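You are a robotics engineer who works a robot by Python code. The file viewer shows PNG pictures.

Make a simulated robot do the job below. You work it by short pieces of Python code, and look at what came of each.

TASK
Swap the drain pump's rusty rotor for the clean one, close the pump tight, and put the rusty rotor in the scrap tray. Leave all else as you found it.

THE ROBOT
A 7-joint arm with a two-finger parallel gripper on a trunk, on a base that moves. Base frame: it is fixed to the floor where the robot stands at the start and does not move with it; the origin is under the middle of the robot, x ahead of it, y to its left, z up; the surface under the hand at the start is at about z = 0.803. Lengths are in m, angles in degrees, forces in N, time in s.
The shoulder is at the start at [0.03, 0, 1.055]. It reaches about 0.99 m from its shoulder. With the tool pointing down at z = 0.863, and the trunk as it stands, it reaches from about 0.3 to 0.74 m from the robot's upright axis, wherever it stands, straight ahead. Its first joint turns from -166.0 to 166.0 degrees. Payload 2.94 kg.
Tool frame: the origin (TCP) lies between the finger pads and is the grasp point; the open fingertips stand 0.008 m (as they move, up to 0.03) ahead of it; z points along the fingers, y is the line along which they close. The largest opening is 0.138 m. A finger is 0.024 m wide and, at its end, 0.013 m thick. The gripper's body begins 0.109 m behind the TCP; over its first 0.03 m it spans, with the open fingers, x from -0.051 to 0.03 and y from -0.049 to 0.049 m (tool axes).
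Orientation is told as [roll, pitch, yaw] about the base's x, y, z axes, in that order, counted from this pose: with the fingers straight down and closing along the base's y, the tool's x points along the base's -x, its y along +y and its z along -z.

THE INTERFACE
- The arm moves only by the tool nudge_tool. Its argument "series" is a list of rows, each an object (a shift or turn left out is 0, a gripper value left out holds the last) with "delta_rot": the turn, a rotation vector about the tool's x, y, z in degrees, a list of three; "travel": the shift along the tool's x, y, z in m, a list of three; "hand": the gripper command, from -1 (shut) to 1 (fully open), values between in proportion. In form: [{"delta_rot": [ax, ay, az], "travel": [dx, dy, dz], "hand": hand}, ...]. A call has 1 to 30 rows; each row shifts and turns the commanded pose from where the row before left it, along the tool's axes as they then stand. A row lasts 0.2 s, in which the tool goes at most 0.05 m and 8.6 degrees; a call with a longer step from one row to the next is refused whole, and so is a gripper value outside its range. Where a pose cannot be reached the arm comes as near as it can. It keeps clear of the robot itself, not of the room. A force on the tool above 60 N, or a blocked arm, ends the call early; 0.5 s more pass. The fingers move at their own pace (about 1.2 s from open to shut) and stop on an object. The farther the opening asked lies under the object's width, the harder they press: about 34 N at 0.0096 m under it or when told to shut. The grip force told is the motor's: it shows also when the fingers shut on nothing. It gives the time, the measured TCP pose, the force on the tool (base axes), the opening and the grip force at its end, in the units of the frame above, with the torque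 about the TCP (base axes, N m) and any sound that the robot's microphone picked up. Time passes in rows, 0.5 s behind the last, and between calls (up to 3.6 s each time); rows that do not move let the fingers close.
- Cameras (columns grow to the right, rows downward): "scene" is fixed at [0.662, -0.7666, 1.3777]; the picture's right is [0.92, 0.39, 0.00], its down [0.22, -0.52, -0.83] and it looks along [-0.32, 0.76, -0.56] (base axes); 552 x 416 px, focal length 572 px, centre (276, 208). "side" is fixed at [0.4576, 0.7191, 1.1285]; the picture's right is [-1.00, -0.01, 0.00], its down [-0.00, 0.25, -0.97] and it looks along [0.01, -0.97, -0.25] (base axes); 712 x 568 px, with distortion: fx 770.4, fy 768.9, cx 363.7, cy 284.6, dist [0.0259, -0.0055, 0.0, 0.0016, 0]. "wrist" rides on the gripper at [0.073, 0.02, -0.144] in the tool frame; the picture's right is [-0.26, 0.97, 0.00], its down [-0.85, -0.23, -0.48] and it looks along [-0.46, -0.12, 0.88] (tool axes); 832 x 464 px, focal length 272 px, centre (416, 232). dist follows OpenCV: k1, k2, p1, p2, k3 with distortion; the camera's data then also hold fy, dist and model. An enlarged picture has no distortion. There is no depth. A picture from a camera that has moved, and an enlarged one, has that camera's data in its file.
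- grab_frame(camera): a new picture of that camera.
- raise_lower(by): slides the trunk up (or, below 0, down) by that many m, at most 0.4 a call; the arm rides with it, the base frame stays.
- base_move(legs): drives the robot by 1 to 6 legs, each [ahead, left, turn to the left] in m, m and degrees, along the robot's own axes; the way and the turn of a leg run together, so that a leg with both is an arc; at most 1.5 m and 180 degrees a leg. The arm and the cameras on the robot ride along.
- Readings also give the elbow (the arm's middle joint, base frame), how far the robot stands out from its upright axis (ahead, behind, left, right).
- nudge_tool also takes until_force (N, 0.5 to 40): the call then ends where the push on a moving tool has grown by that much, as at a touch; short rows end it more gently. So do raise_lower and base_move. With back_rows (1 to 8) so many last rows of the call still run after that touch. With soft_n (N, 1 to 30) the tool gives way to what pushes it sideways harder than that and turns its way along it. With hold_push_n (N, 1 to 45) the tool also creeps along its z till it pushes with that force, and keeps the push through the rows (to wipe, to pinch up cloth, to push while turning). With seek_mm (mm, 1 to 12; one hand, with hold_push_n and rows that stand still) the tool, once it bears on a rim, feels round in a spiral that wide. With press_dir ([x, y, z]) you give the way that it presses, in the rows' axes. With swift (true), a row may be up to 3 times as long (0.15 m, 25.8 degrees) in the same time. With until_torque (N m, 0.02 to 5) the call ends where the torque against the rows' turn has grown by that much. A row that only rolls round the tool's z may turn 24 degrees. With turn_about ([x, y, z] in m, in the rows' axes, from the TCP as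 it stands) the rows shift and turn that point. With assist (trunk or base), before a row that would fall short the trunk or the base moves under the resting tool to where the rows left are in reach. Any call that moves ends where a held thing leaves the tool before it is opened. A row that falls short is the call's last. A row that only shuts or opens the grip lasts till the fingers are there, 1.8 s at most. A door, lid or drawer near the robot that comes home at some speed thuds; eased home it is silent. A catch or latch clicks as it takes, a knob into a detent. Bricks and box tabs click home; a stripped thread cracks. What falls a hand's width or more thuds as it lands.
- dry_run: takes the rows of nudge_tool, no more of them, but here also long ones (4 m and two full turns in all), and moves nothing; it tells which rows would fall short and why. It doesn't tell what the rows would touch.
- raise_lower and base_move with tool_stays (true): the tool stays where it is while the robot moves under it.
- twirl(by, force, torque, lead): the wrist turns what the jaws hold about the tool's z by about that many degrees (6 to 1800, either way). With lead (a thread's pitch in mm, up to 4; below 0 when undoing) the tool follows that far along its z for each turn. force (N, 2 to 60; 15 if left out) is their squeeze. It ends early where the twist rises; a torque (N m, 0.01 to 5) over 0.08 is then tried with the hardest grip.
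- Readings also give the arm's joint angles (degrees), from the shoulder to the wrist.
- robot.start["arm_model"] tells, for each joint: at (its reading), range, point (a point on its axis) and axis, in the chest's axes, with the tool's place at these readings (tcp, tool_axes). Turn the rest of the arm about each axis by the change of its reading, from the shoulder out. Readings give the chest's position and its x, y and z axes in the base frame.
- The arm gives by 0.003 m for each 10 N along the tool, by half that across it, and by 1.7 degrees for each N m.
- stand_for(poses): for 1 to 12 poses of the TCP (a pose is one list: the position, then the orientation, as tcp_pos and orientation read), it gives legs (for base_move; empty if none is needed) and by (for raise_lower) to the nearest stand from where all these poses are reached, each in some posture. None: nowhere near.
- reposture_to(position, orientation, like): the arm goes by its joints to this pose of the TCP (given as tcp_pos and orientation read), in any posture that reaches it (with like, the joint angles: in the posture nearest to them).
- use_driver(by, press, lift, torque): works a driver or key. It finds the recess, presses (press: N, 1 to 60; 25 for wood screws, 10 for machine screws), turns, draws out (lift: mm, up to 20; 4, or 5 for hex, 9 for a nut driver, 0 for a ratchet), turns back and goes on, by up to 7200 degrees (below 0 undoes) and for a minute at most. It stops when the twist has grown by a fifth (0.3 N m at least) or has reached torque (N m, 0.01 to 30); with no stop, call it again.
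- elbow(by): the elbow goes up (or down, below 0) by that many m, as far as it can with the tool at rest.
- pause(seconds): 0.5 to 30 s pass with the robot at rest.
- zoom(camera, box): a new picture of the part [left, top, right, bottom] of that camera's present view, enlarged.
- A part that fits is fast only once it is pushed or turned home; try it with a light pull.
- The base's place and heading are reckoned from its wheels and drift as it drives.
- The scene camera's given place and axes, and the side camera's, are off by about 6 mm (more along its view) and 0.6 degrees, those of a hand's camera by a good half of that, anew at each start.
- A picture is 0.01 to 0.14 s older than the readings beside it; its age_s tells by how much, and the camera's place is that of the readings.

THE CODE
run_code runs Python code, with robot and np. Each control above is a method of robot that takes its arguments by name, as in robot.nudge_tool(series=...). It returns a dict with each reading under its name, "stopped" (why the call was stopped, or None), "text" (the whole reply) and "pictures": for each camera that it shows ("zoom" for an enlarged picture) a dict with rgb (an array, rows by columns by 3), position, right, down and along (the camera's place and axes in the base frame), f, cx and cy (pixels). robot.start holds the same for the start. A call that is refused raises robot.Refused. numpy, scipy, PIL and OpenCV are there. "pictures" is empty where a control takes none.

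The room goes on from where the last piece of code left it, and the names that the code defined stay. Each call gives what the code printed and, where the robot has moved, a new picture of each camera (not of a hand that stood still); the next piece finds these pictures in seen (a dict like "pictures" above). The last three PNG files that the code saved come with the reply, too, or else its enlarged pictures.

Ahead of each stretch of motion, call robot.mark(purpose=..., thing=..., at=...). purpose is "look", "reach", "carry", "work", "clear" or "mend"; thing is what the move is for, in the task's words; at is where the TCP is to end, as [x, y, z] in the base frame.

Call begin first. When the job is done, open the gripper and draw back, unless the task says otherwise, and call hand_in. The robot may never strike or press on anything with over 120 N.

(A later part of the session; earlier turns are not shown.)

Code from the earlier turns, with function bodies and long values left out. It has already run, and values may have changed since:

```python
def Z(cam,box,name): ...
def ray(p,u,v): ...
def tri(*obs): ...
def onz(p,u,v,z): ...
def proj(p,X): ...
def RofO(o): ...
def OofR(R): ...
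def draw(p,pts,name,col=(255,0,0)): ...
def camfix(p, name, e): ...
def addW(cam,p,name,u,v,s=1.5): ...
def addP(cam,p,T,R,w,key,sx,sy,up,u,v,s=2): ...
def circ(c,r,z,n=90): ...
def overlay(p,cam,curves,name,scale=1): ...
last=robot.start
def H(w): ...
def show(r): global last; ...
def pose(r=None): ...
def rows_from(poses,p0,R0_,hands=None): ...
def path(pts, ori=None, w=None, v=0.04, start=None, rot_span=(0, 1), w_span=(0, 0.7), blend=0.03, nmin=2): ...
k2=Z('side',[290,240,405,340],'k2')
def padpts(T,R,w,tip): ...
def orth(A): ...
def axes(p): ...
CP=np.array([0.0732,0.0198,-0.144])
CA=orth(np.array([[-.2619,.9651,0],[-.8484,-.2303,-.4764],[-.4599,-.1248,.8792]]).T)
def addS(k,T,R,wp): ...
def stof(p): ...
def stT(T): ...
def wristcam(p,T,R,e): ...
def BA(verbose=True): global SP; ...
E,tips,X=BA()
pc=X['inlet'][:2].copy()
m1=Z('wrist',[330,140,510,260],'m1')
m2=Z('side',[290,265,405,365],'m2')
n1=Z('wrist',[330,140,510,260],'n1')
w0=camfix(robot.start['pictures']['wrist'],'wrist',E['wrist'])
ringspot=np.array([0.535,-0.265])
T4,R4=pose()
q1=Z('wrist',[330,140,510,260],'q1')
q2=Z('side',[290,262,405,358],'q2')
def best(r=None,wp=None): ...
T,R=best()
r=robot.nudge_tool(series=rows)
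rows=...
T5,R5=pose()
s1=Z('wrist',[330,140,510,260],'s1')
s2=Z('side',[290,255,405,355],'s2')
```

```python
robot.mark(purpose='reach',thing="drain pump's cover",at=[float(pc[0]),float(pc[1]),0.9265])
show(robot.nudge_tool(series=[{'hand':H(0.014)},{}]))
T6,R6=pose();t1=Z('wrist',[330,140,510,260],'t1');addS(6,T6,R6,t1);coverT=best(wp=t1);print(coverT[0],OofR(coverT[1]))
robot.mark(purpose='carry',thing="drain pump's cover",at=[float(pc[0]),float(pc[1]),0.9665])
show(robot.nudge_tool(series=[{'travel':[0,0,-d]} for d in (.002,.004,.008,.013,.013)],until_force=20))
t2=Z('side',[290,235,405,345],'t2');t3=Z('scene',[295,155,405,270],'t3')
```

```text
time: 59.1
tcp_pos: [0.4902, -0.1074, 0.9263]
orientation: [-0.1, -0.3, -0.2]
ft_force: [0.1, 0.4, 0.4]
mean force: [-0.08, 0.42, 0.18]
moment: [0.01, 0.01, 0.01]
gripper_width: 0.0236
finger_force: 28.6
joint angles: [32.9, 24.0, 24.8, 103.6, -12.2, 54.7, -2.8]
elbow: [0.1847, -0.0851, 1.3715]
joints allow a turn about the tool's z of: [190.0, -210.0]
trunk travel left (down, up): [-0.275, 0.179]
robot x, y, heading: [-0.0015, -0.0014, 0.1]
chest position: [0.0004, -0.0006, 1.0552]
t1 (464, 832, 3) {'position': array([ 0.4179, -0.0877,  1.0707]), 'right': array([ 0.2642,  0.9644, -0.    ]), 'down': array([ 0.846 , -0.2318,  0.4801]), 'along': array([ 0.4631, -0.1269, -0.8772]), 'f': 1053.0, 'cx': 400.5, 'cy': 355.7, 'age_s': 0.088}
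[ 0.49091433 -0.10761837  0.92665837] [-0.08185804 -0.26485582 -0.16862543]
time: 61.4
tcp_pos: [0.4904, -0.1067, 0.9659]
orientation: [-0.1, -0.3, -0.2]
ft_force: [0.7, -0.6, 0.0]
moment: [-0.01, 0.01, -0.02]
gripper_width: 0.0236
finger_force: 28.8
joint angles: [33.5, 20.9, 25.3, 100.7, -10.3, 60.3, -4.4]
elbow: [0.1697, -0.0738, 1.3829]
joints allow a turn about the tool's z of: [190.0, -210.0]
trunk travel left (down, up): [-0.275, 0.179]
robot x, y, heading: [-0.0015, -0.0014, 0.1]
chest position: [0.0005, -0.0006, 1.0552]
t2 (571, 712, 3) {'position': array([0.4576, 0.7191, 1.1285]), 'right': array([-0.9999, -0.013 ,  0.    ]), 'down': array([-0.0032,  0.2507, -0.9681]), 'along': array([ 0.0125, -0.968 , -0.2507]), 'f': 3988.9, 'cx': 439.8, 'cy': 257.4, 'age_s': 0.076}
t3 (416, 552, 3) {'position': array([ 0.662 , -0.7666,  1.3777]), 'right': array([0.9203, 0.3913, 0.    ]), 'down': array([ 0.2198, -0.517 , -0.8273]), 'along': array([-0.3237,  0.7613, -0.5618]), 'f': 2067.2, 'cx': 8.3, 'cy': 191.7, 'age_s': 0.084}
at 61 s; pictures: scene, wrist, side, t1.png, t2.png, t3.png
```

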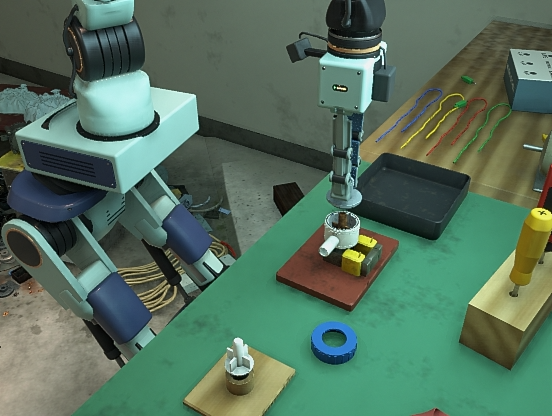

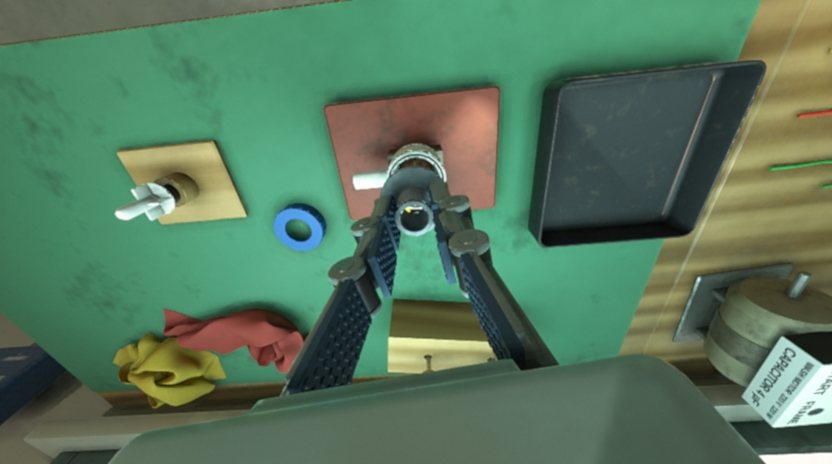

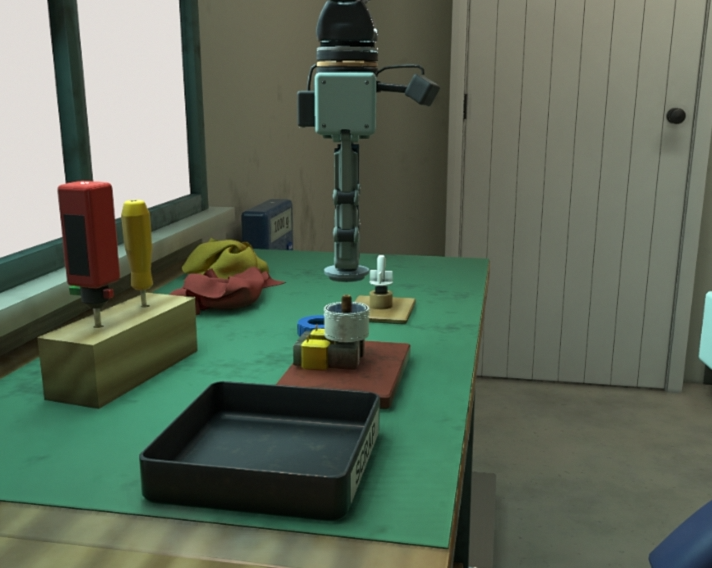

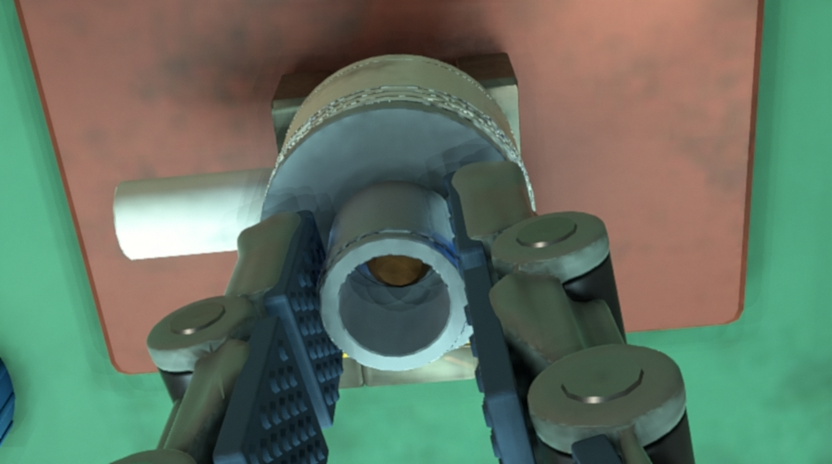

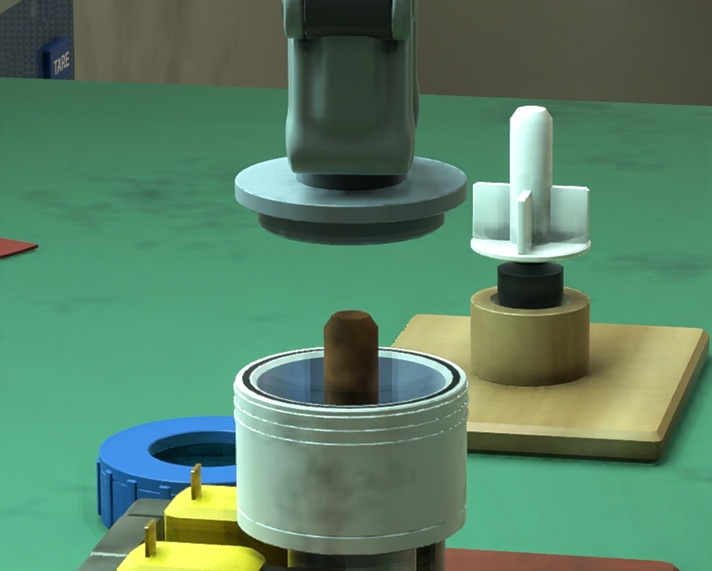

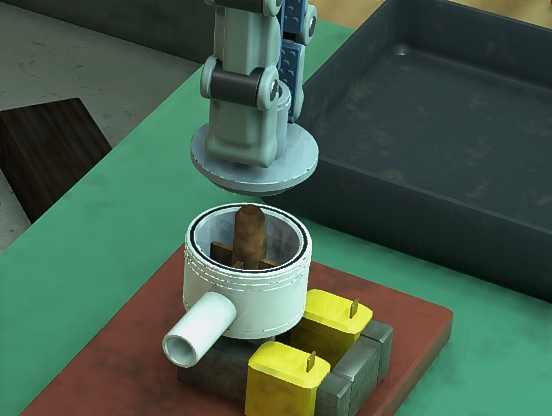

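```python
covspot=np.array([0.452,-0.25])
T,R=best()
rows=path([[covspot[0],covspot[1],0.9665],[covspot[0],covspot[1],0.855]],v=0.04,start=(T,R),blend=0.05)
robot.mark(purpose='carry',thing="drain pump's cover",at=[float(covspot[0]),float(covspot[1]),0.8475])
r=robot.nudge_tool(series=rows);show(r)
if not r['stopped']:
    show(robot.nudge_tool(series=[{'travel':[0,0,0.003]}]+[{'travel':[0,0,0.0015]}]*6,until_force=2.5))
T7,R7=pose();u1=Z('wrist',[330,140,510,260],'u1');addS(7,T7,R7,u1);covDown=best(wp=u1);print(covDown[0],OofR(covDown[1]))
u2=Z('side',[290,265,405,357],'u2');u3=Z('scene',[298,195,390,264],'u3')
```

```text
time: 63.5
tcp_pos: [0.4525, -0.2503, 0.8541]
orientation: [-0.1, -0.3, -0.2]
ft_force: [-0.4, 0.6, -0.8]
moment: [0.01, -0.03, 0.03]
gripper_width: 0.0236
finger_force: 29.2
joint angles: [45.2, 32.3, 18.8, 103.2, -13.8, 46.4, -19.5]
elbow: [0.193, -0.148, 1.3449]
joints allow a turn about the tool's z of: [250.0, -190.0]
trunk travel left (down, up): [-0.275, 0.179]
robot x, y, heading: [-0.0015, -0.0014, 0.1]
chest position: [0.0004, -0.0006, 1.0548]
time: 65.1
tcp_pos: [0.4532, -0.2521, 0.8475]
orientation: [-0.1, -0.3, -0.2]
ft_force: [-0.1, -0.7, 0.5]
moment: [0.0, -0.01, -0.02]
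gripper_width: 0.0236
finger_force: 29.0
joint angles: [45.0, 33.0, 18.5, 103.2, -14.0, 45.7, -19.3]
elbow: [0.195, -0.1483, 1.3366]
joints allow a turn about the tool's z of: [250.0, -190.0]
trunk travel left (down, up): [-0.275, 0.179]
robot x, y, heading: [-0.0015, -0.0014, 0.1]
chest position: [0.0004, -0.0006, 1.0548]
stopped in row 6: the force on the tool changed by as much as was asked; the commanded pose now lies on the row's line, as far along as the tool got
u1 (464, 832, 3) {'position': array([ 0.3798, -0.2309,  0.9912]), 'right': array([ 0.265 ,  0.9642, -0.0022]), 'down': array([ 0.8461, -0.2314,  0.4802]), 'along': array([ 0.4625, -0.1291, -0.8772]), 'f': 1053.0, 'cx': 400.5, 'cy': 355.7, 'age_s': 0.087}
[ 0.45331794 -0.25175033  0.84751032] [-0.14301428 -0.24969326 -0.19068517]
u2 (571, 712, 3) {'position': array([0.4576, 0.7191, 1.1285]), 'right': array([-0.9999, -0.013 ,  0.    ]), 'down': array([-0.0032,  0.2507, -0.9681]), 'along': array([ 0.0125, -0.968 , -0.2507]), 'f': 4769.4, 'cx': 456.3, 'cy': 121.8, 'age_s': 0.09}
u3 (416, 552, 3) {'position': array([ 0.662 , -0.7666,  1.3777]), 'right': array([0.9203, 0.3913, 0.    ]), 'down': array([ 0.2198, -0.517 , -0.8273]), 'along': array([-0.3237,  0.7613, -0.5618]), 'f': 3428.9, 'cx': -132.0, 'cy': 79.0, 'age_s': 0.098}
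at 65 s; pictures: scene, wrist, side, u1.png, u2.png, u3.png
```

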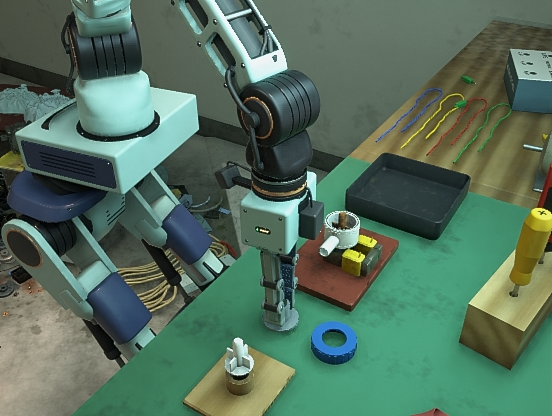

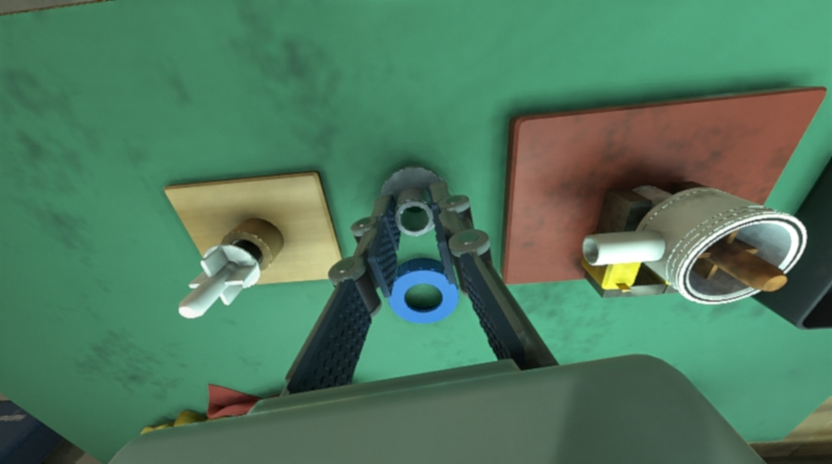

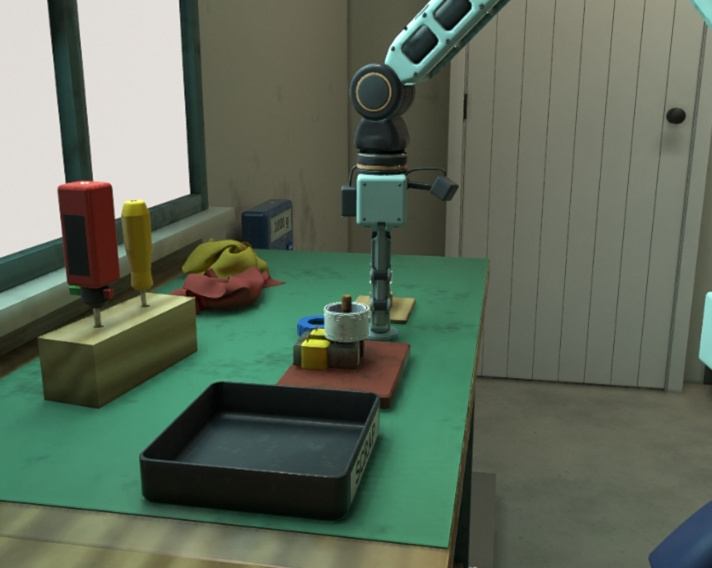

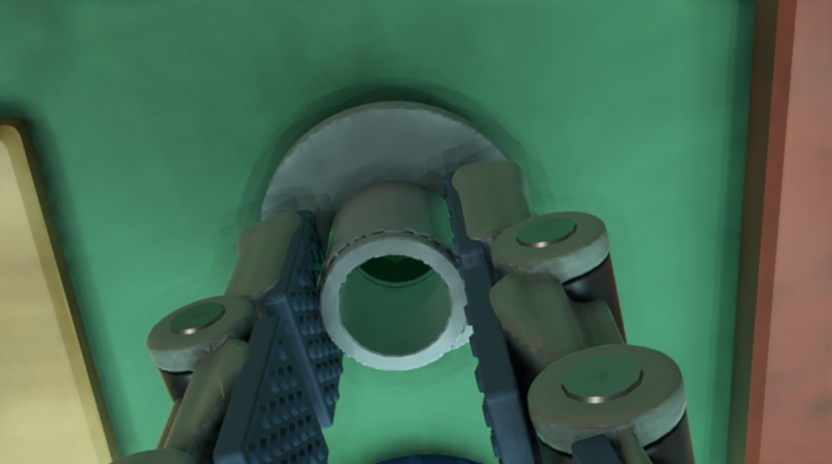

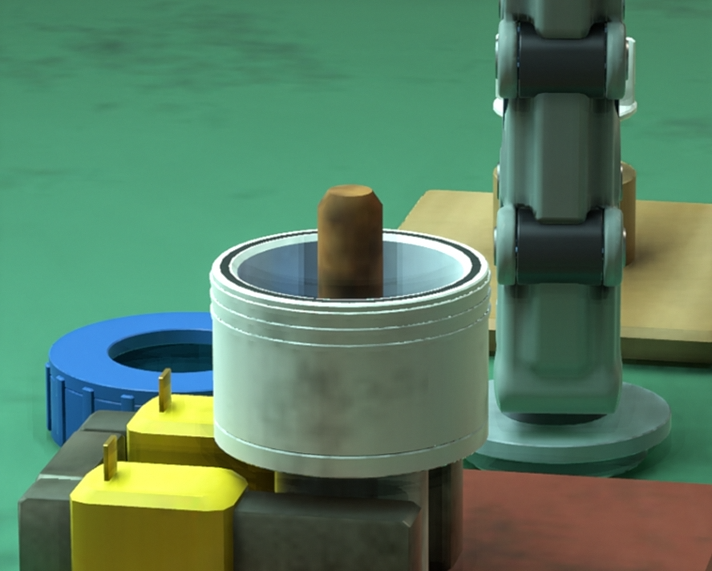

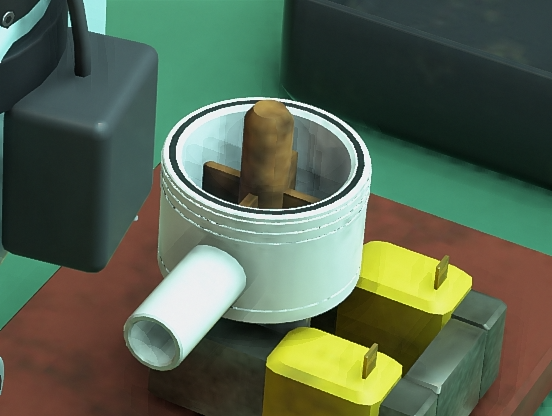

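```python
u4=Z('wrist',[670,190,830,320],'u4');u5=Z('wrist',[160,210,300,330],'u5')
print(tri((camfix(u2,'side',E['side']),351,191),(camfix(u3,'scene',E['scene']),269,108)))
```

```text
u4 (464, 832, 3) {'position': array([ 0.3798, -0.2309,  0.9912]), 'right': array([ 0.265 ,  0.9642, -0.0022]), 'down': array([ 0.8461, -0.2314,  0.4802]), 'along': array([ 0.4625, -0.1291, -0.8772]), 'f': 972.0, 'cx': -652.8, 'cy': 149.9, 'age_s': 0.087}
u5 (464, 832, 3) {'position': array([ 0.3798, -0.2309,  0.9912]), 'right': array([ 0.265 ,  0.9642, -0.0022]), 'down': array([ 0.8461, -0.2314,  0.4802]), 'along': array([ 0.4625, -0.1291, -0.8772]), 'f': 1053.0, 'cx': 1135.2, 'cy': 85.1, 'age_s': 0.087}
(array([ 0.4901, -0.1071,  0.9014]), [array([-0.0002, -0.    ,  0.    ]), array([ 0.0002,  0.    , -0.    ])])
at 65 s; pictures: u4.png, u5.png
```

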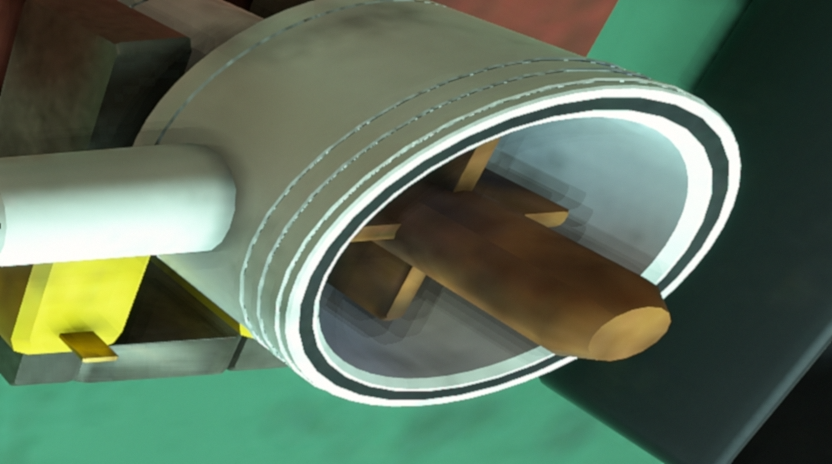

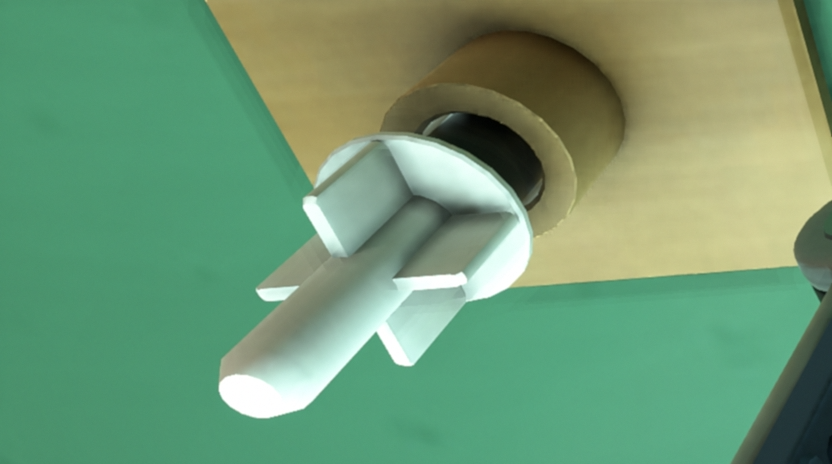

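```python
for c,p,n,u,v in [('side',u2,'rusty',351,191),('scene',u3,'rusty',269,108),('wrist',u4,'rusty',629,334),('wrist',u5,'rotor',249,396),
   ('wrist',m1,'inlet',392,355),('wrist',n1,'inlet',392,354.5)][:5]: addW(c,p,n,u,v,2)
for sx,sy,up,u,v in [(1,-1,0,313,212),(1,1,0,443,181)]: addP('wrist',u1,T7,R7,0.0236,'w24',sx,sy,up,u,v,2.5)
for sx,sy,up,u,v in [(1,-1,0,245,227),(-1,-1,0,286,345),(1,1,0,511,160)]: addP('wrist',s1,T5,R5,0.0458,'w46',sx,sy,up,u,v,2.5)
E,tips,X=BA()
def ony(p,u,v,y):
    o,d=ray(p,u,v);return o+d*(y-o[1])/d[1]
for p,k,w,u,v in[(k2,1,.0762,346,305),(m2,2,.0571,344,341),(s2,5,.0458,347,300),(u2,7,.0236,558,413)]:
    T=SP[k][0];Y=ony(camfix(p,'side',E['side']),u,v,T[1]+w/2+.010);print(w,(T-Y).round(4))
pc=(X['inlet'][:2]+X['rusty'][:2])/2
overlay(u2,'side',[circ(pc,.024,.888,40),circ(pc,.020,.888,40)],'o1',1.5)
overlay(u3,'scene',[circ(pc,.024,.888,40),circ(pc,.020,.888,40)],'o2',1.5)
```

```text
wrist open 1 -1 1 [ 3.1 -0.3]
wrist open -1 -1 1 [0.8 4.1]
wrist open -1 1 1 [-0.7  3.6]
scene w76 1 1 0 [-4.1 -2. ]
scene w76 -1 1 1 [1.6 3.5]
wrist w24 1 -1 0 [-6.   1.3]
wrist w24 1 1 0 [ 4.2 -3.6]
cost 34.05436091886309 pad [0.0117 0.0005 0.0331] {'open': np.float64(0.007573318373475594), 'w24': np.float64(0.02794326981341514), 'w46': np.float64(0.028181431249218826), 'w76': np.float64(0.02654232308164148)}
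scene [ 4.9 -0.5  6.6] [-0.59 -0.03  0.41]
side [-0.1 -2.6  0.3] [-0.19 -0.23 -0.29]
wrist [1.2 1.2 3.2] [-0.24 -0.02 -0.15]
state 0 [ 0.4078 -0.1446  1.0349] [ 0.05 -0.03  0.  ] read [ 0.4076 -0.1432  1.0348]
state 1 [ 0.49   -0.1066  0.9444] [ 0.08  0.02 -0.12] read [ 0.4904 -0.1068  0.9446]
state 2 [ 0.491  -0.1068  0.9085] [-0.37 -0.16 -0.04] read [ 0.491  -0.1059  0.9085]
state 3 [ 0.4905 -0.1058  0.919 ] [-1.100e-01  2.000e-02 -1.758e+02] read [ 0.4917 -0.1058  0.919 ]
state 4 [ 0.5345 -0.2654  0.8352] [1.900e-01 3.000e-02 9.021e+01] read [ 0.5351 -0.2658  0.8352]
state 5 [ 0.491  -0.1078  0.9267] [-0.09 -0.24 -0.17] read [ 0.4903 -0.1076  0.9263]
state 6 [ 0.4909 -0.1076  0.9267] [-0.07 -0.24 -0.17] read [ 0.4902 -0.1074  0.9263]
state 7 [ 0.4531 -0.2513  0.8476] [-0.15 -0.24 -0.17] read [ 0.4532 -0.2521  0.8475]
inlet [ 0.4908 -0.107   0.9165]
outlet [ 0.4812 -0.1621  0.8679]
rotor [ 0.4508 -0.3702  0.8879]
rusty [ 0.4907 -0.1078  0.9012]
0.0762 [ 0.0003 -0.0481  0.0271]
0.0571 [ 0.0004 -0.0385  0.0287]
0.0458 [ 0.0008 -0.0329  0.0297]
0.0236 [ 0.0007 -0.0218  0.0281]
at 65 s; pictures: o1.png, o2.png
```

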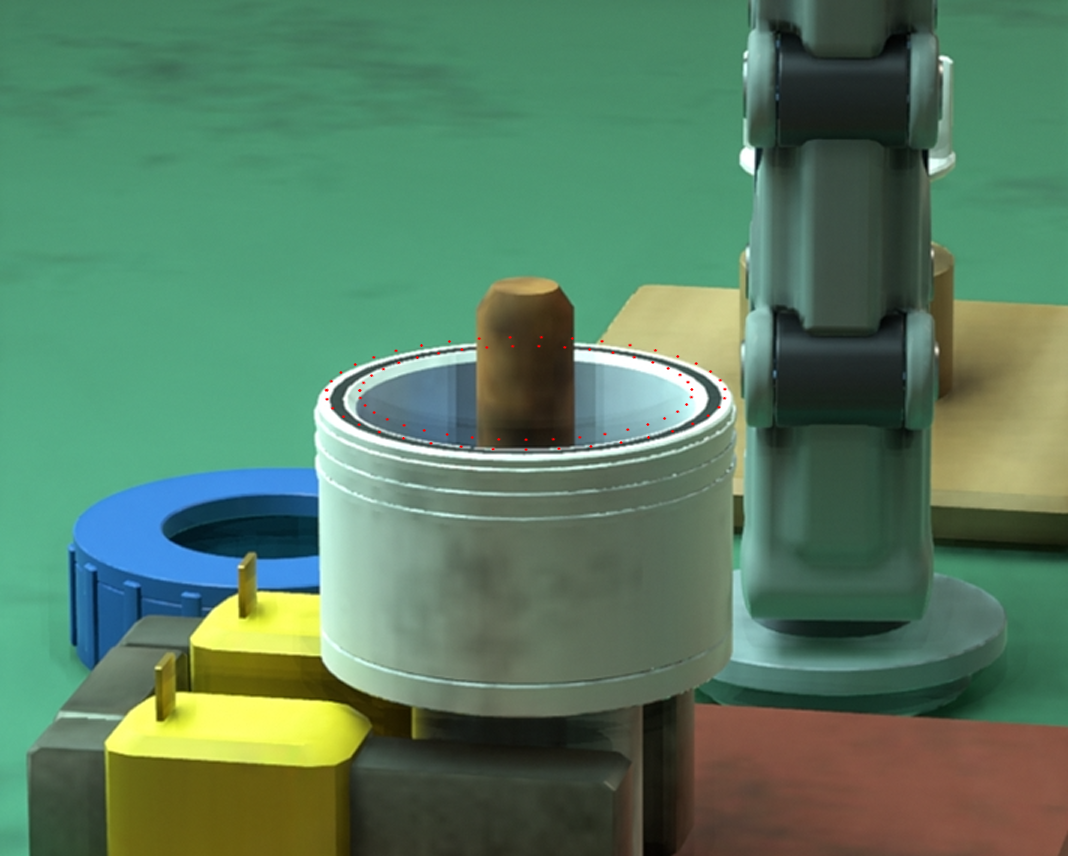

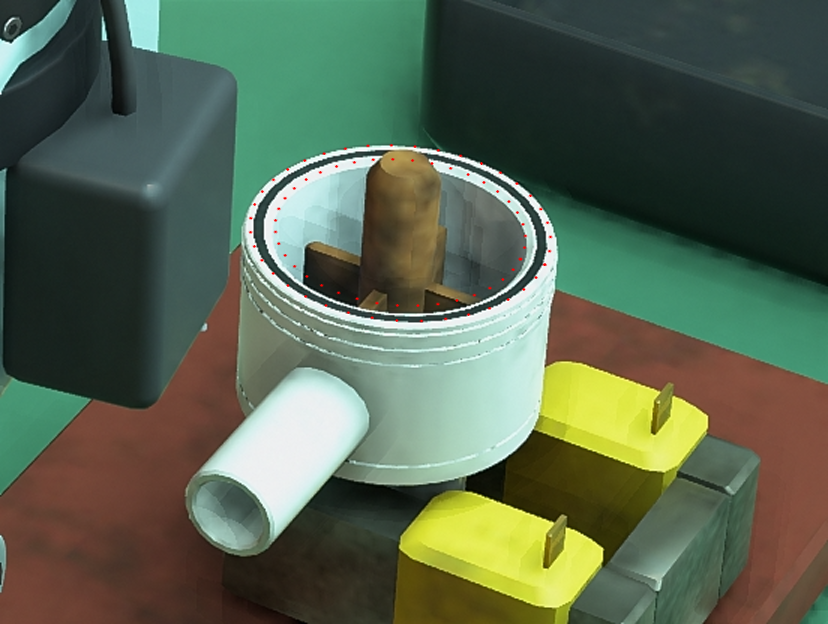

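```python
T,R=SP[7]
robot.mark(purpose='clear',thing="drain pump's cover",at=[float(T[0]),float(T[1]),0.89])
r=robot.nudge_tool(series=[{'hand':H(0.036)}])
tg=[0.4907,-0.1074,0.9168]
robot.mark(purpose='reach',thing="rusty rotor",at=tg)
rows=path([[T[0],T[1],0.955],[tg[0],tg[1],0.96],tg],ori=[0,0,0],v=0.035,blend=0.03,start=(T,R),w=0.027,w_span=(0.4,1))
show(robot.nudge_tool(series=rows))
T8,R8=pose();v1=Z('wrist',[345,150,485,250],'v1');addS(8,T8,R8,v1);b=best(wp=v1);print(b[0],OofR(b[1]))
v2=Z('side',[290,265,405,357],'v2');v3=Z('scene',[298,185,390,254],'v3')
```

```text
time: 68.1
tcp_pos: [0.4905, -0.1059, 0.9178]
orientation: [0.1, -0.2, -0.1]
ft_force: [-0.3, 0.4, -0.1]
moment: [-0.05, 0.01, -0.03]
gripper_width: 0.027
finger_force: 0.1
joint angles: [31.1, 24.4, 22.4, 104.0, -11.1, 53.6, -3.8]
elbow: [0.19, -0.079, 1.3682]
joints allow a turn about the tool's z of: [230.0, -210.0]
trunk travel left (down, up): [-0.275, 0.179]
robot x, y, heading: [-0.0015, -0.0014, 0.1]
chest position: [0.0005, -0.0006, 1.0548]
v1 (464, 832, 3) {'position': array([ 0.4172, -0.0874,  1.0617]), 'right': array([0.2645, 0.9644, 0.0027]), 'down': array([ 0.8463, -0.2334,  0.4787]), 'along': array([ 0.4624, -0.1243, -0.8779]), 'f': 1263.6, 'cx': 420.6, 'cy': 380.5, 'age_s': 0.09}
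[ 0.49065622 -0.10650881  0.91784954] [ 0.10499425 -0.19239288 -0.12550069]
v2 (571, 712, 3) {'position': array([0.4576, 0.7191, 1.1285]), 'right': array([-0.9999, -0.013 ,  0.    ]), 'down': array([-0.0032,  0.2507, -0.9681]), 'along': array([ 0.0125, -0.968 , -0.2507]), 'f': 4769.4, 'cx': 456.3, 'cy': 121.8, 'age_s': 0.092}
v3 (416, 552, 3) {'position': array([ 0.662 , -0.7666,  1.3777]), 'right': array([0.9203, 0.3913, 0.    ]), 'down': array([ 0.2198, -0.517 , -0.8273]), 'along': array([-0.3237,  0.7613, -0.5618]), 'f': 3428.9, 'cx': -132.0, 'cy': 139.0, 'age_s': 0.1}
at 68 s; pictures: scene, wrist, side, v1.png, v2.png, v3.png
```

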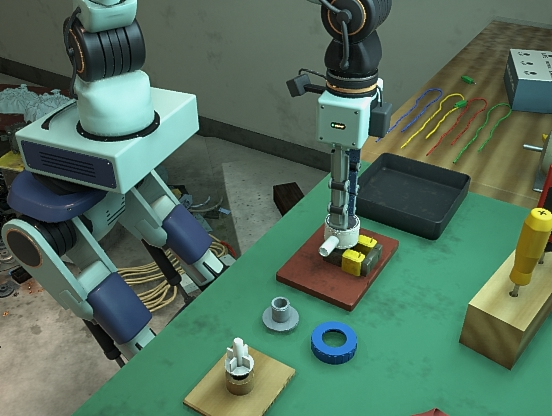

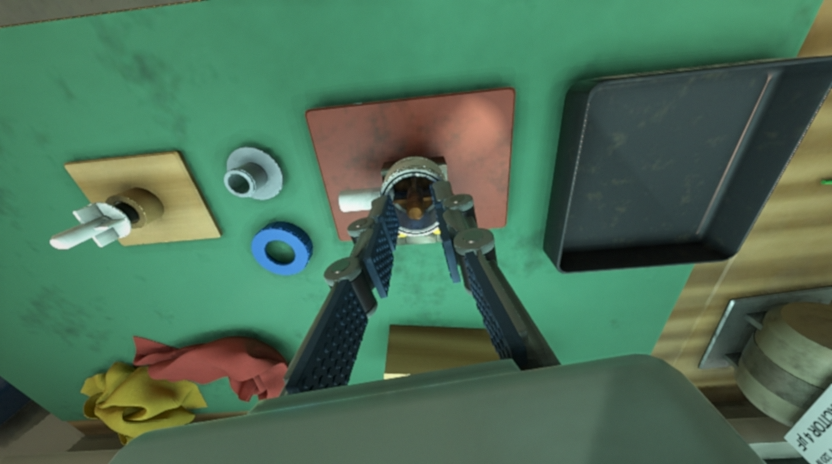

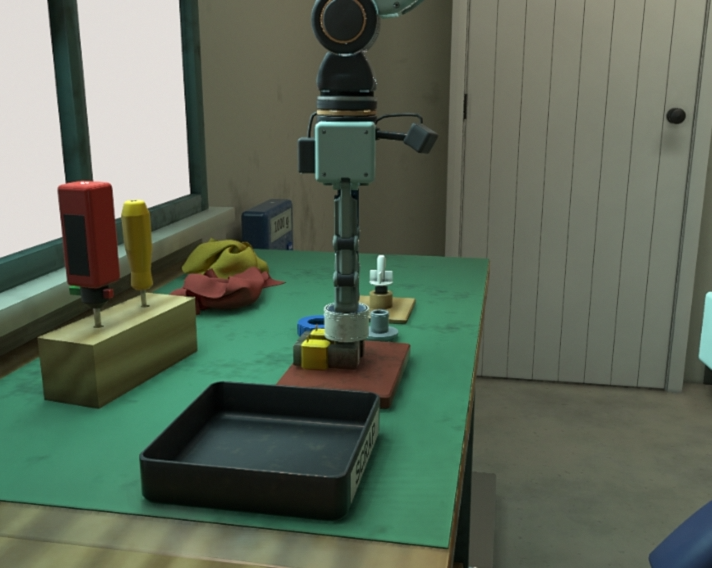

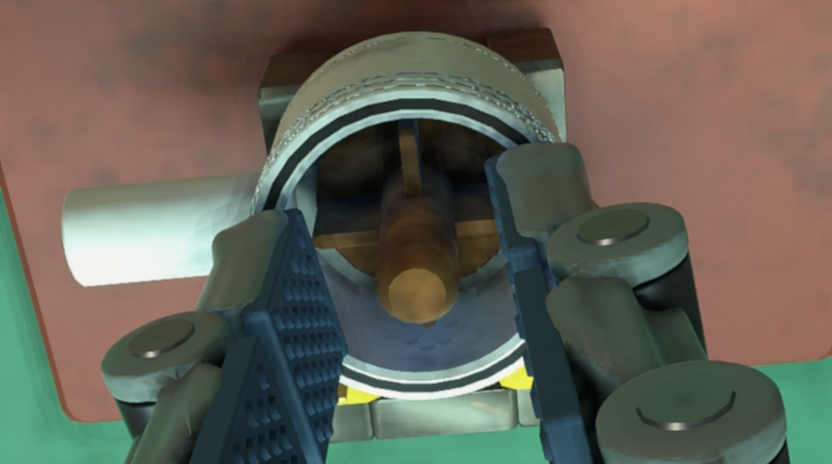

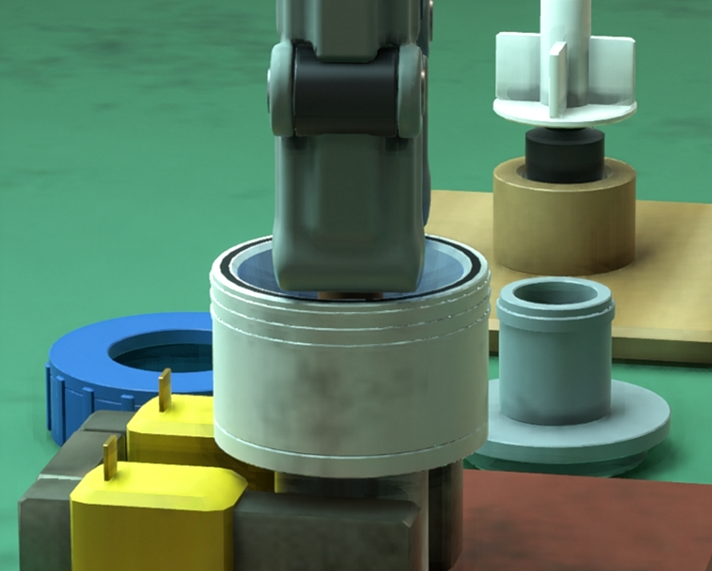

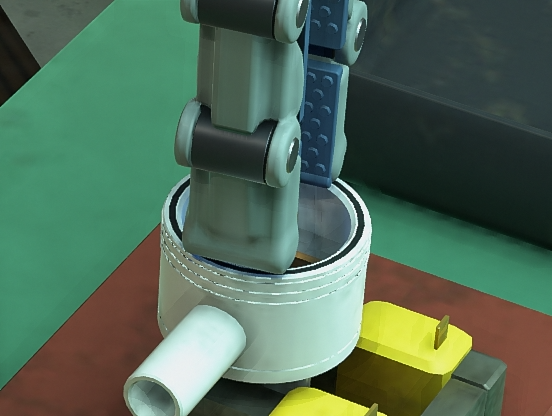

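```python
def toolcam(p): return wristcam(p,np.zeros(3),np.eye(3),E['wrist'])
off=onz(toolcam(v1),417,295,0.0166);print('stem top in tool',off.round(4))
print('inlet in tool when gripped',onz(toolcam(t1),396,302,0.0097).round(4))
robot.mark(purpose='reach',thing="rusty rotor",at=[0.4907,-0.1074,0.9158])
show(robot.nudge_tool(series=[{'travel':[0,float(np.clip(off[1],-.001,.001)),0.002],'hand':H(0.001)},{'hand':H(0.001)},{},{},{}]))
T9,R9=pose();x1=Z('wrist',[345,150,485,250],'x1');addS(9,T9,R9,x1);rustT=best(wp=x1);print(rustT[0],OofR(rustT[1]))
x2=Z('side',[290,265,405,357],'x2')
```

```text
stem top in tool [-0.0002  0.0005  0.0166]
inlet in tool when gripped [-0.      0.0004  0.0097]
time: 69.2
tcp_pos: [0.4905, -0.1077, 0.9166]
orientation: [0.1, -0.3, -0.1]
ft_force: [0.0, -0.4, -0.7]
mean force: [-0.05, -0.19, 0.16]
moment: [-0.03, 0.0, -0.01]
gripper_width: 0.0122
finger_force: 34.0
joint angles: [31.1, 24.5, 22.3, 104.1, -11.2, 53.3, -3.7]
elbow: [0.19, -0.079, 1.3682]
joints allow a turn about the tool's z of: [230.0, -210.0]
trunk travel left (down, up): [-0.275, 0.179]
robot x, y, heading: [-0.0015, -0.0014, 0.1]
chest position: [0.0004, -0.0006, 1.0548]
x1 (464, 832, 3) {'position': array([ 0.4173, -0.087 ,  1.0592]), 'right': array([0.2641, 0.9645, 0.003 ]), 'down': array([ 0.8461, -0.2332,  0.4792]), 'along': array([ 0.4629, -0.124 , -0.8776]), 'f': 1263.6, 'cx': 420.6, 'cy': 380.5, 'age_s': 0.086}
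[ 0.49075215 -0.10718438  0.91601973] [ 0.10937463 -0.2592431  -0.11498135]
x2 (571, 712, 3) {'position': array([0.4576, 0.7191, 1.1285]), 'right': array([-0.9999, -0.013 ,  0.    ]), 'down': array([-0.0032,  0.2507, -0.9681]), 'along': array([ 0.0125, -0.968 , -0.2507]), 'f': 4769.4, 'cx': 456.3, 'cy': 121.8, 'age_s': 0.088}
at 69 s; pictures: scene, wrist, side, x1.png, x2.png
```

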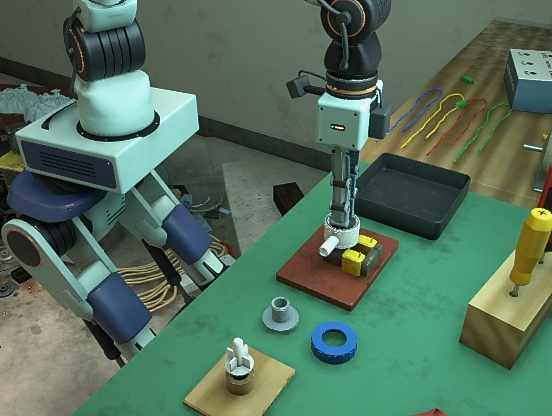

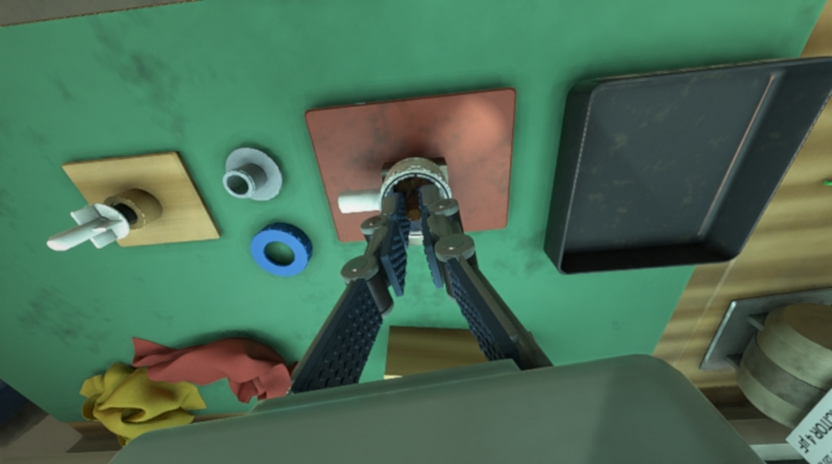

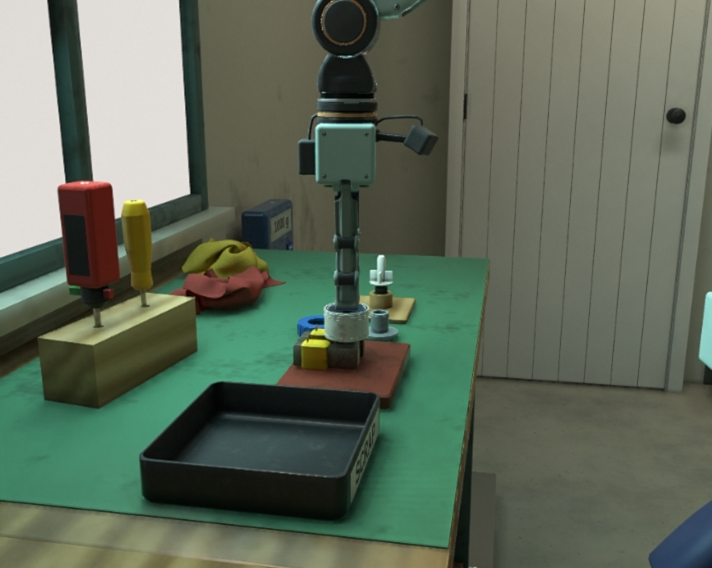

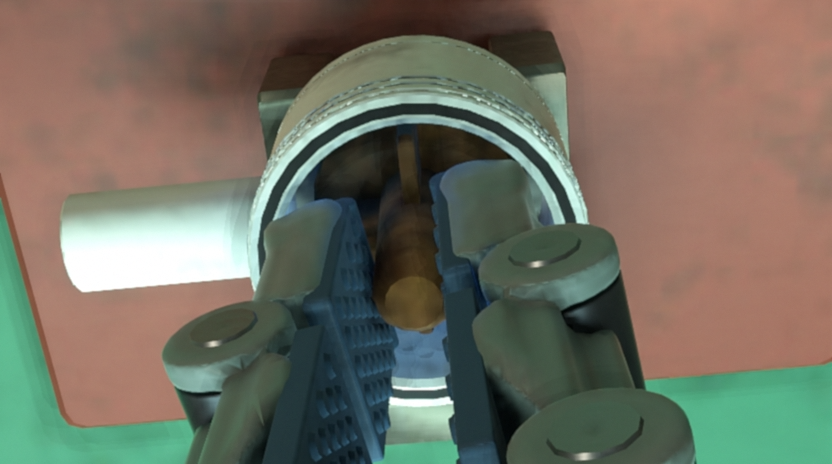

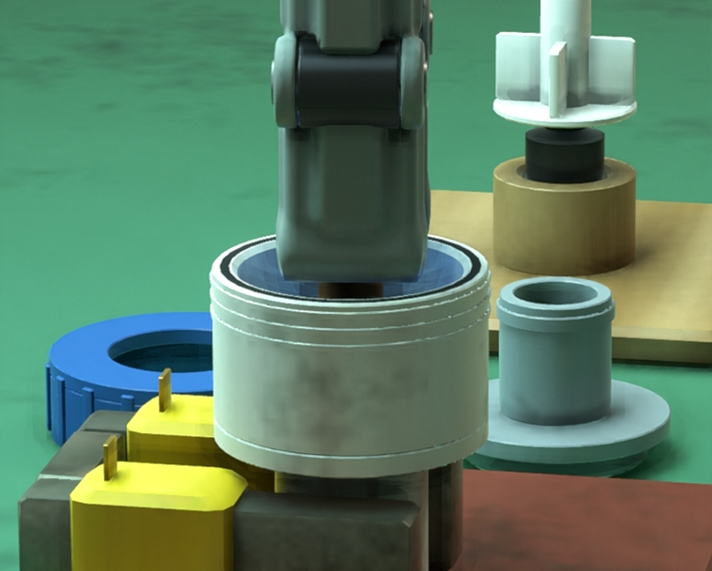

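```python
T,R=rustT
robot.mark(purpose='carry',thing="rusty rotor",at=[float(T[0]),float(T[1]),0.998])
up=R.T@np.array([0,0,1.])
show(robot.nudge_tool(series=[{'travel':list(map(float,up*d))} for d in (.002,.003,.005,.01,.02,.021,.021)],until_force=25))
T10,R10=pose();y1=Z('wrist',[345,150,485,250],'y1');addS(10,T10,R10,y1);rustUp=best(wp=y1);print(rustUp[0],OofR(rustUp[1]))
y2=Z('side',[280,205,415,335],'y2');y3=Z('scene',[290,135,400,255],'y3')
```

```text
time: 73.1
tcp_pos: [0.4905, -0.1054, 0.9971]
orientation: [0.1, -0.3, -0.1]
ft_force: [0.3, -0.3, -0.3]
moment: [0.03, -0.01, 0.03]
gripper_width: 0.0122
finger_force: 34.0
joint angles: [33.5, 18.9, 25.3, 97.8, -8.6, 65.1, -5.7]
elbow: [0.1586, -0.0704, 1.3855]
joints allow a turn about the tool's z of: [190.0, -210.0]
trunk travel left (down, up): [-0.275, 0.179]
robot x, y, heading: [-0.0015, -0.0014, 0.1]
chest position: [0.0004, -0.0006, 1.0546]
y1 (464, 832, 3) {'position': array([ 0.4161, -0.0868,  1.1421]), 'right': array([0.2639, 0.9645, 0.0026]), 'down': array([ 0.8455, -0.2327,  0.4805]), 'along': array([ 0.4642, -0.1246, -0.877 ]), 'f': 1263.6, 'cx': 420.6, 'cy': 380.5, 'age_s': 0.102}
[ 0.49025097 -0.1059827   0.99777711] [ 0.08754384 -0.29798022 -0.10972883]
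y2 (571, 712, 3) {'position': array([0.4576, 0.7191, 1.1285]), 'right': array([-0.9999, -0.013 ,  0.    ]), 'down': array([-0.0032,  0.2507, -0.9681]), 'along': array([ 0.0125, -0.968 , -0.2507]), 'f': 3378.9, 'cx': 427.0, 'cy': 349.5, 'age_s': 0.104}
y3 (416, 552, 3) {'position': array([ 0.662 , -0.7666,  1.3777]), 'right': array([0.9203, 0.3913, 0.    ]), 'down': array([ 0.2198, -0.517 , -0.8273]), 'along': array([-0.3237,  0.7613, -0.5618]), 'f': 1981.1, 'cx': 36.8, 'cy': 253.1, 'age_s': 0.079}
at 73 s; pictures: scene, wrist, side, y1.png, y2.png, y3.png
```

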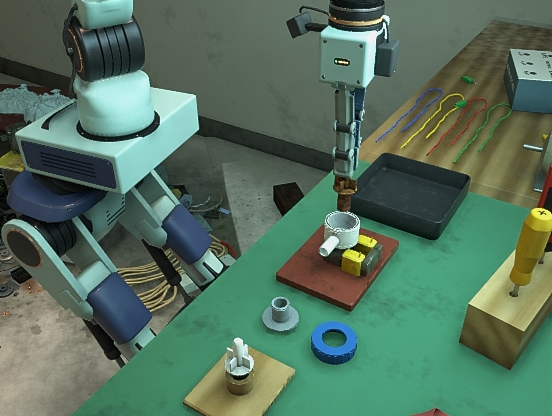

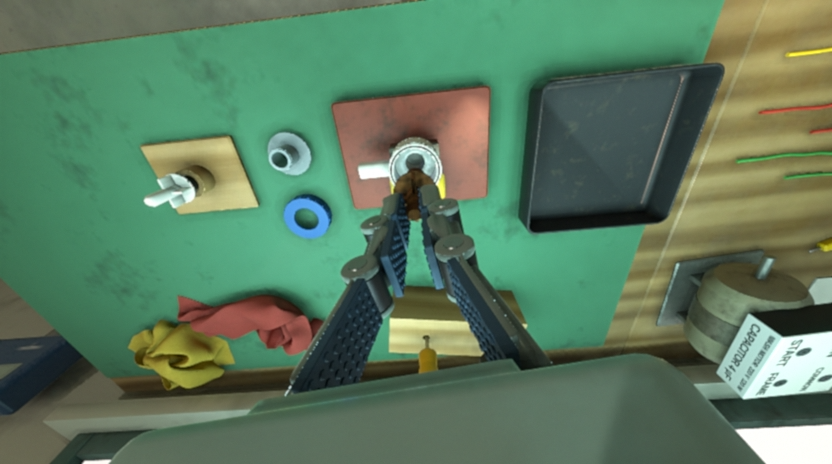

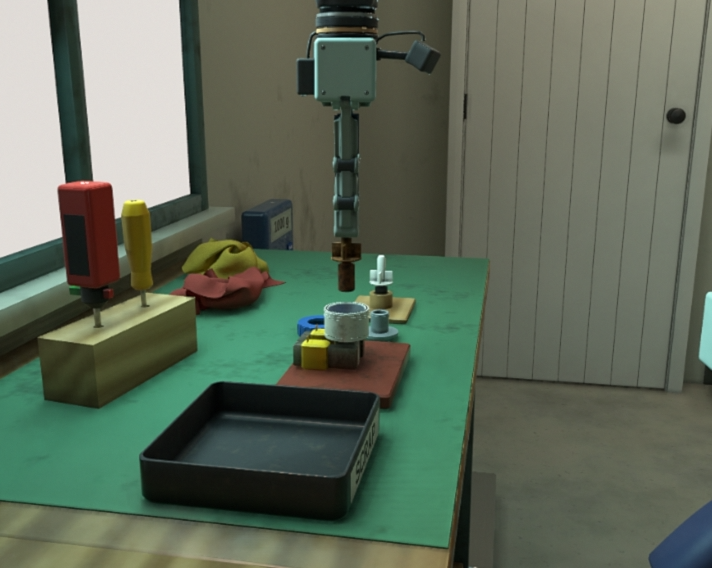

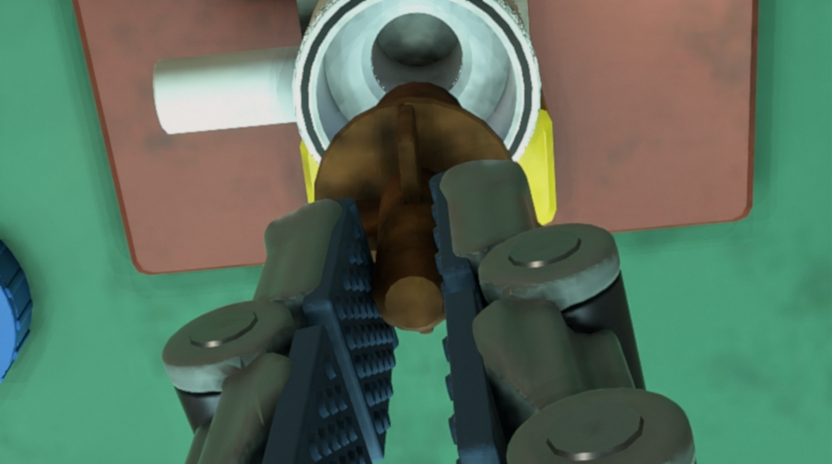

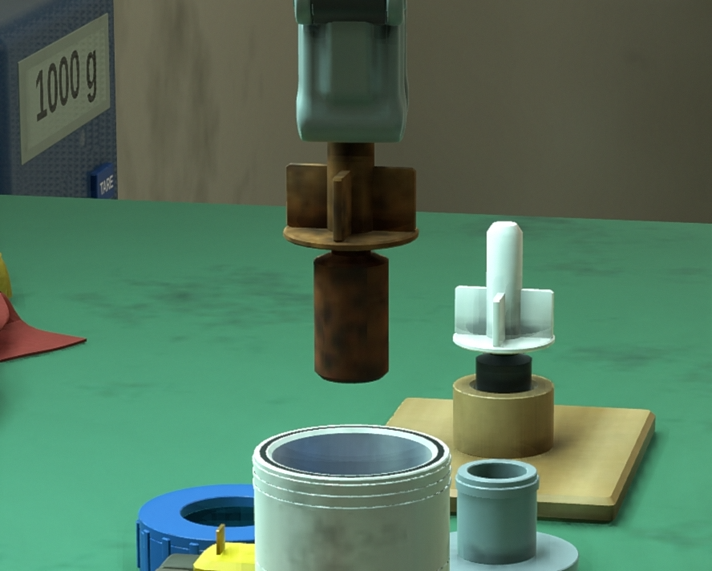

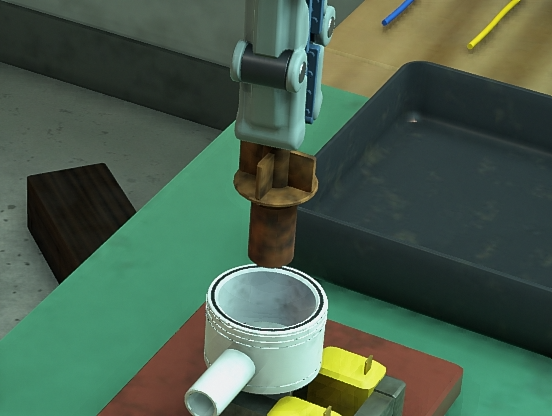

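```python
y4=Z('wrist',[375,128,455,200],'y4')
T,R=rustUp
tr=np.array([0.535,0.092])
rows=path([[tr[0],tr[1],0.998],[tr[0],tr[1],0.905]],v=0.04,start=(T,R),blend=0.045)
robot.mark(purpose='carry',thing="rusty rotor",at=[float(tr[0]),float(tr[1]),0.897])
r=robot.nudge_tool(series=rows);show(r)
if not r['stopped']:
    show(robot.nudge_tool(series=[{'travel':[0,0,0.003]}]+[{'travel':[0,0,0.0015]}]*7,until_force=2.5))
y5=Z('side',[130,300,420,540],'y5')
```

```text
y4 (464, 832, 3) {'position': array([ 0.4161, -0.0868,  1.1421]), 'right': array([0.2639, 0.9645, 0.0026]), 'down': array([ 0.8455, -0.2327,  0.4805]), 'along': array([ 0.4642, -0.1246, -0.877 ]), 'f': 1755.0, 'cx': 422.4, 'cy': 670.2, 'age_s': 0.102}
time: 75.3
tcp_pos: [0.5342, 0.0923, 0.9045]
orientation: [0.1, -0.3, -0.1]
ft_force: [0.2, 0.8, -1.0]
moment: [0.01, -0.01, -0.02]
gripper_width: 0.0122
finger_force: 34.1
joint angles: [10.1, 31.9, 27.4, 96.2, -17.0, 55.8, 23.6]
elbow: [0.2427, -0.0235, 1.342]
joints allow a turn about the tool's z of: [210.0, -230.0]
trunk travel left (down, up): [-0.275, 0.179]
robot x, y, heading: [-0.0015, -0.0014, 0.1]
chest position: [-0.0, -0.0005, 1.0537]
time: 76.8
tcp_pos: [0.5343, 0.0912, 0.8973]
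orientation: [0.1, -0.3, -0.1]
ft_force: [0.0, 0.2, 0.5]
moment: [-0.02, 0.01, 0.02]
gripper_width: 0.0122
finger_force: 34.0
joint angles: [9.9, 32.4, 27.1, 96.4, -17.3, 55.1, 23.7]
elbow: [0.2457, -0.0226, 1.3437]
joints allow a turn about the tool's z of: [210.0, -230.0]
trunk travel left (down, up): [-0.274, 0.179]
robot x, y, heading: [-0.0015, -0.0014, 0.1]
chest position: [-0.0, -0.0005, 1.0537]
stopped in row 5: the force on the tool changed by as much as was asked; the commanded pose now lies on the row's line, as far along as the tool got
y5 (571, 712, 3) {'position': array([0.4576, 0.7191, 1.1285]), 'right': array([-0.9999, -0.013 ,  0.    ]), 'down': array([-0.0032,  0.2507, -0.9681]), 'along': array([ 0.0125, -0.968 , -0.2507]), 'f': 1834.3, 'cx': 566.9, 'cy': -36.7, 'age_s': 0.101}
at 77 s; pictures: scene, wrist, side, y4.png, y5.png
```

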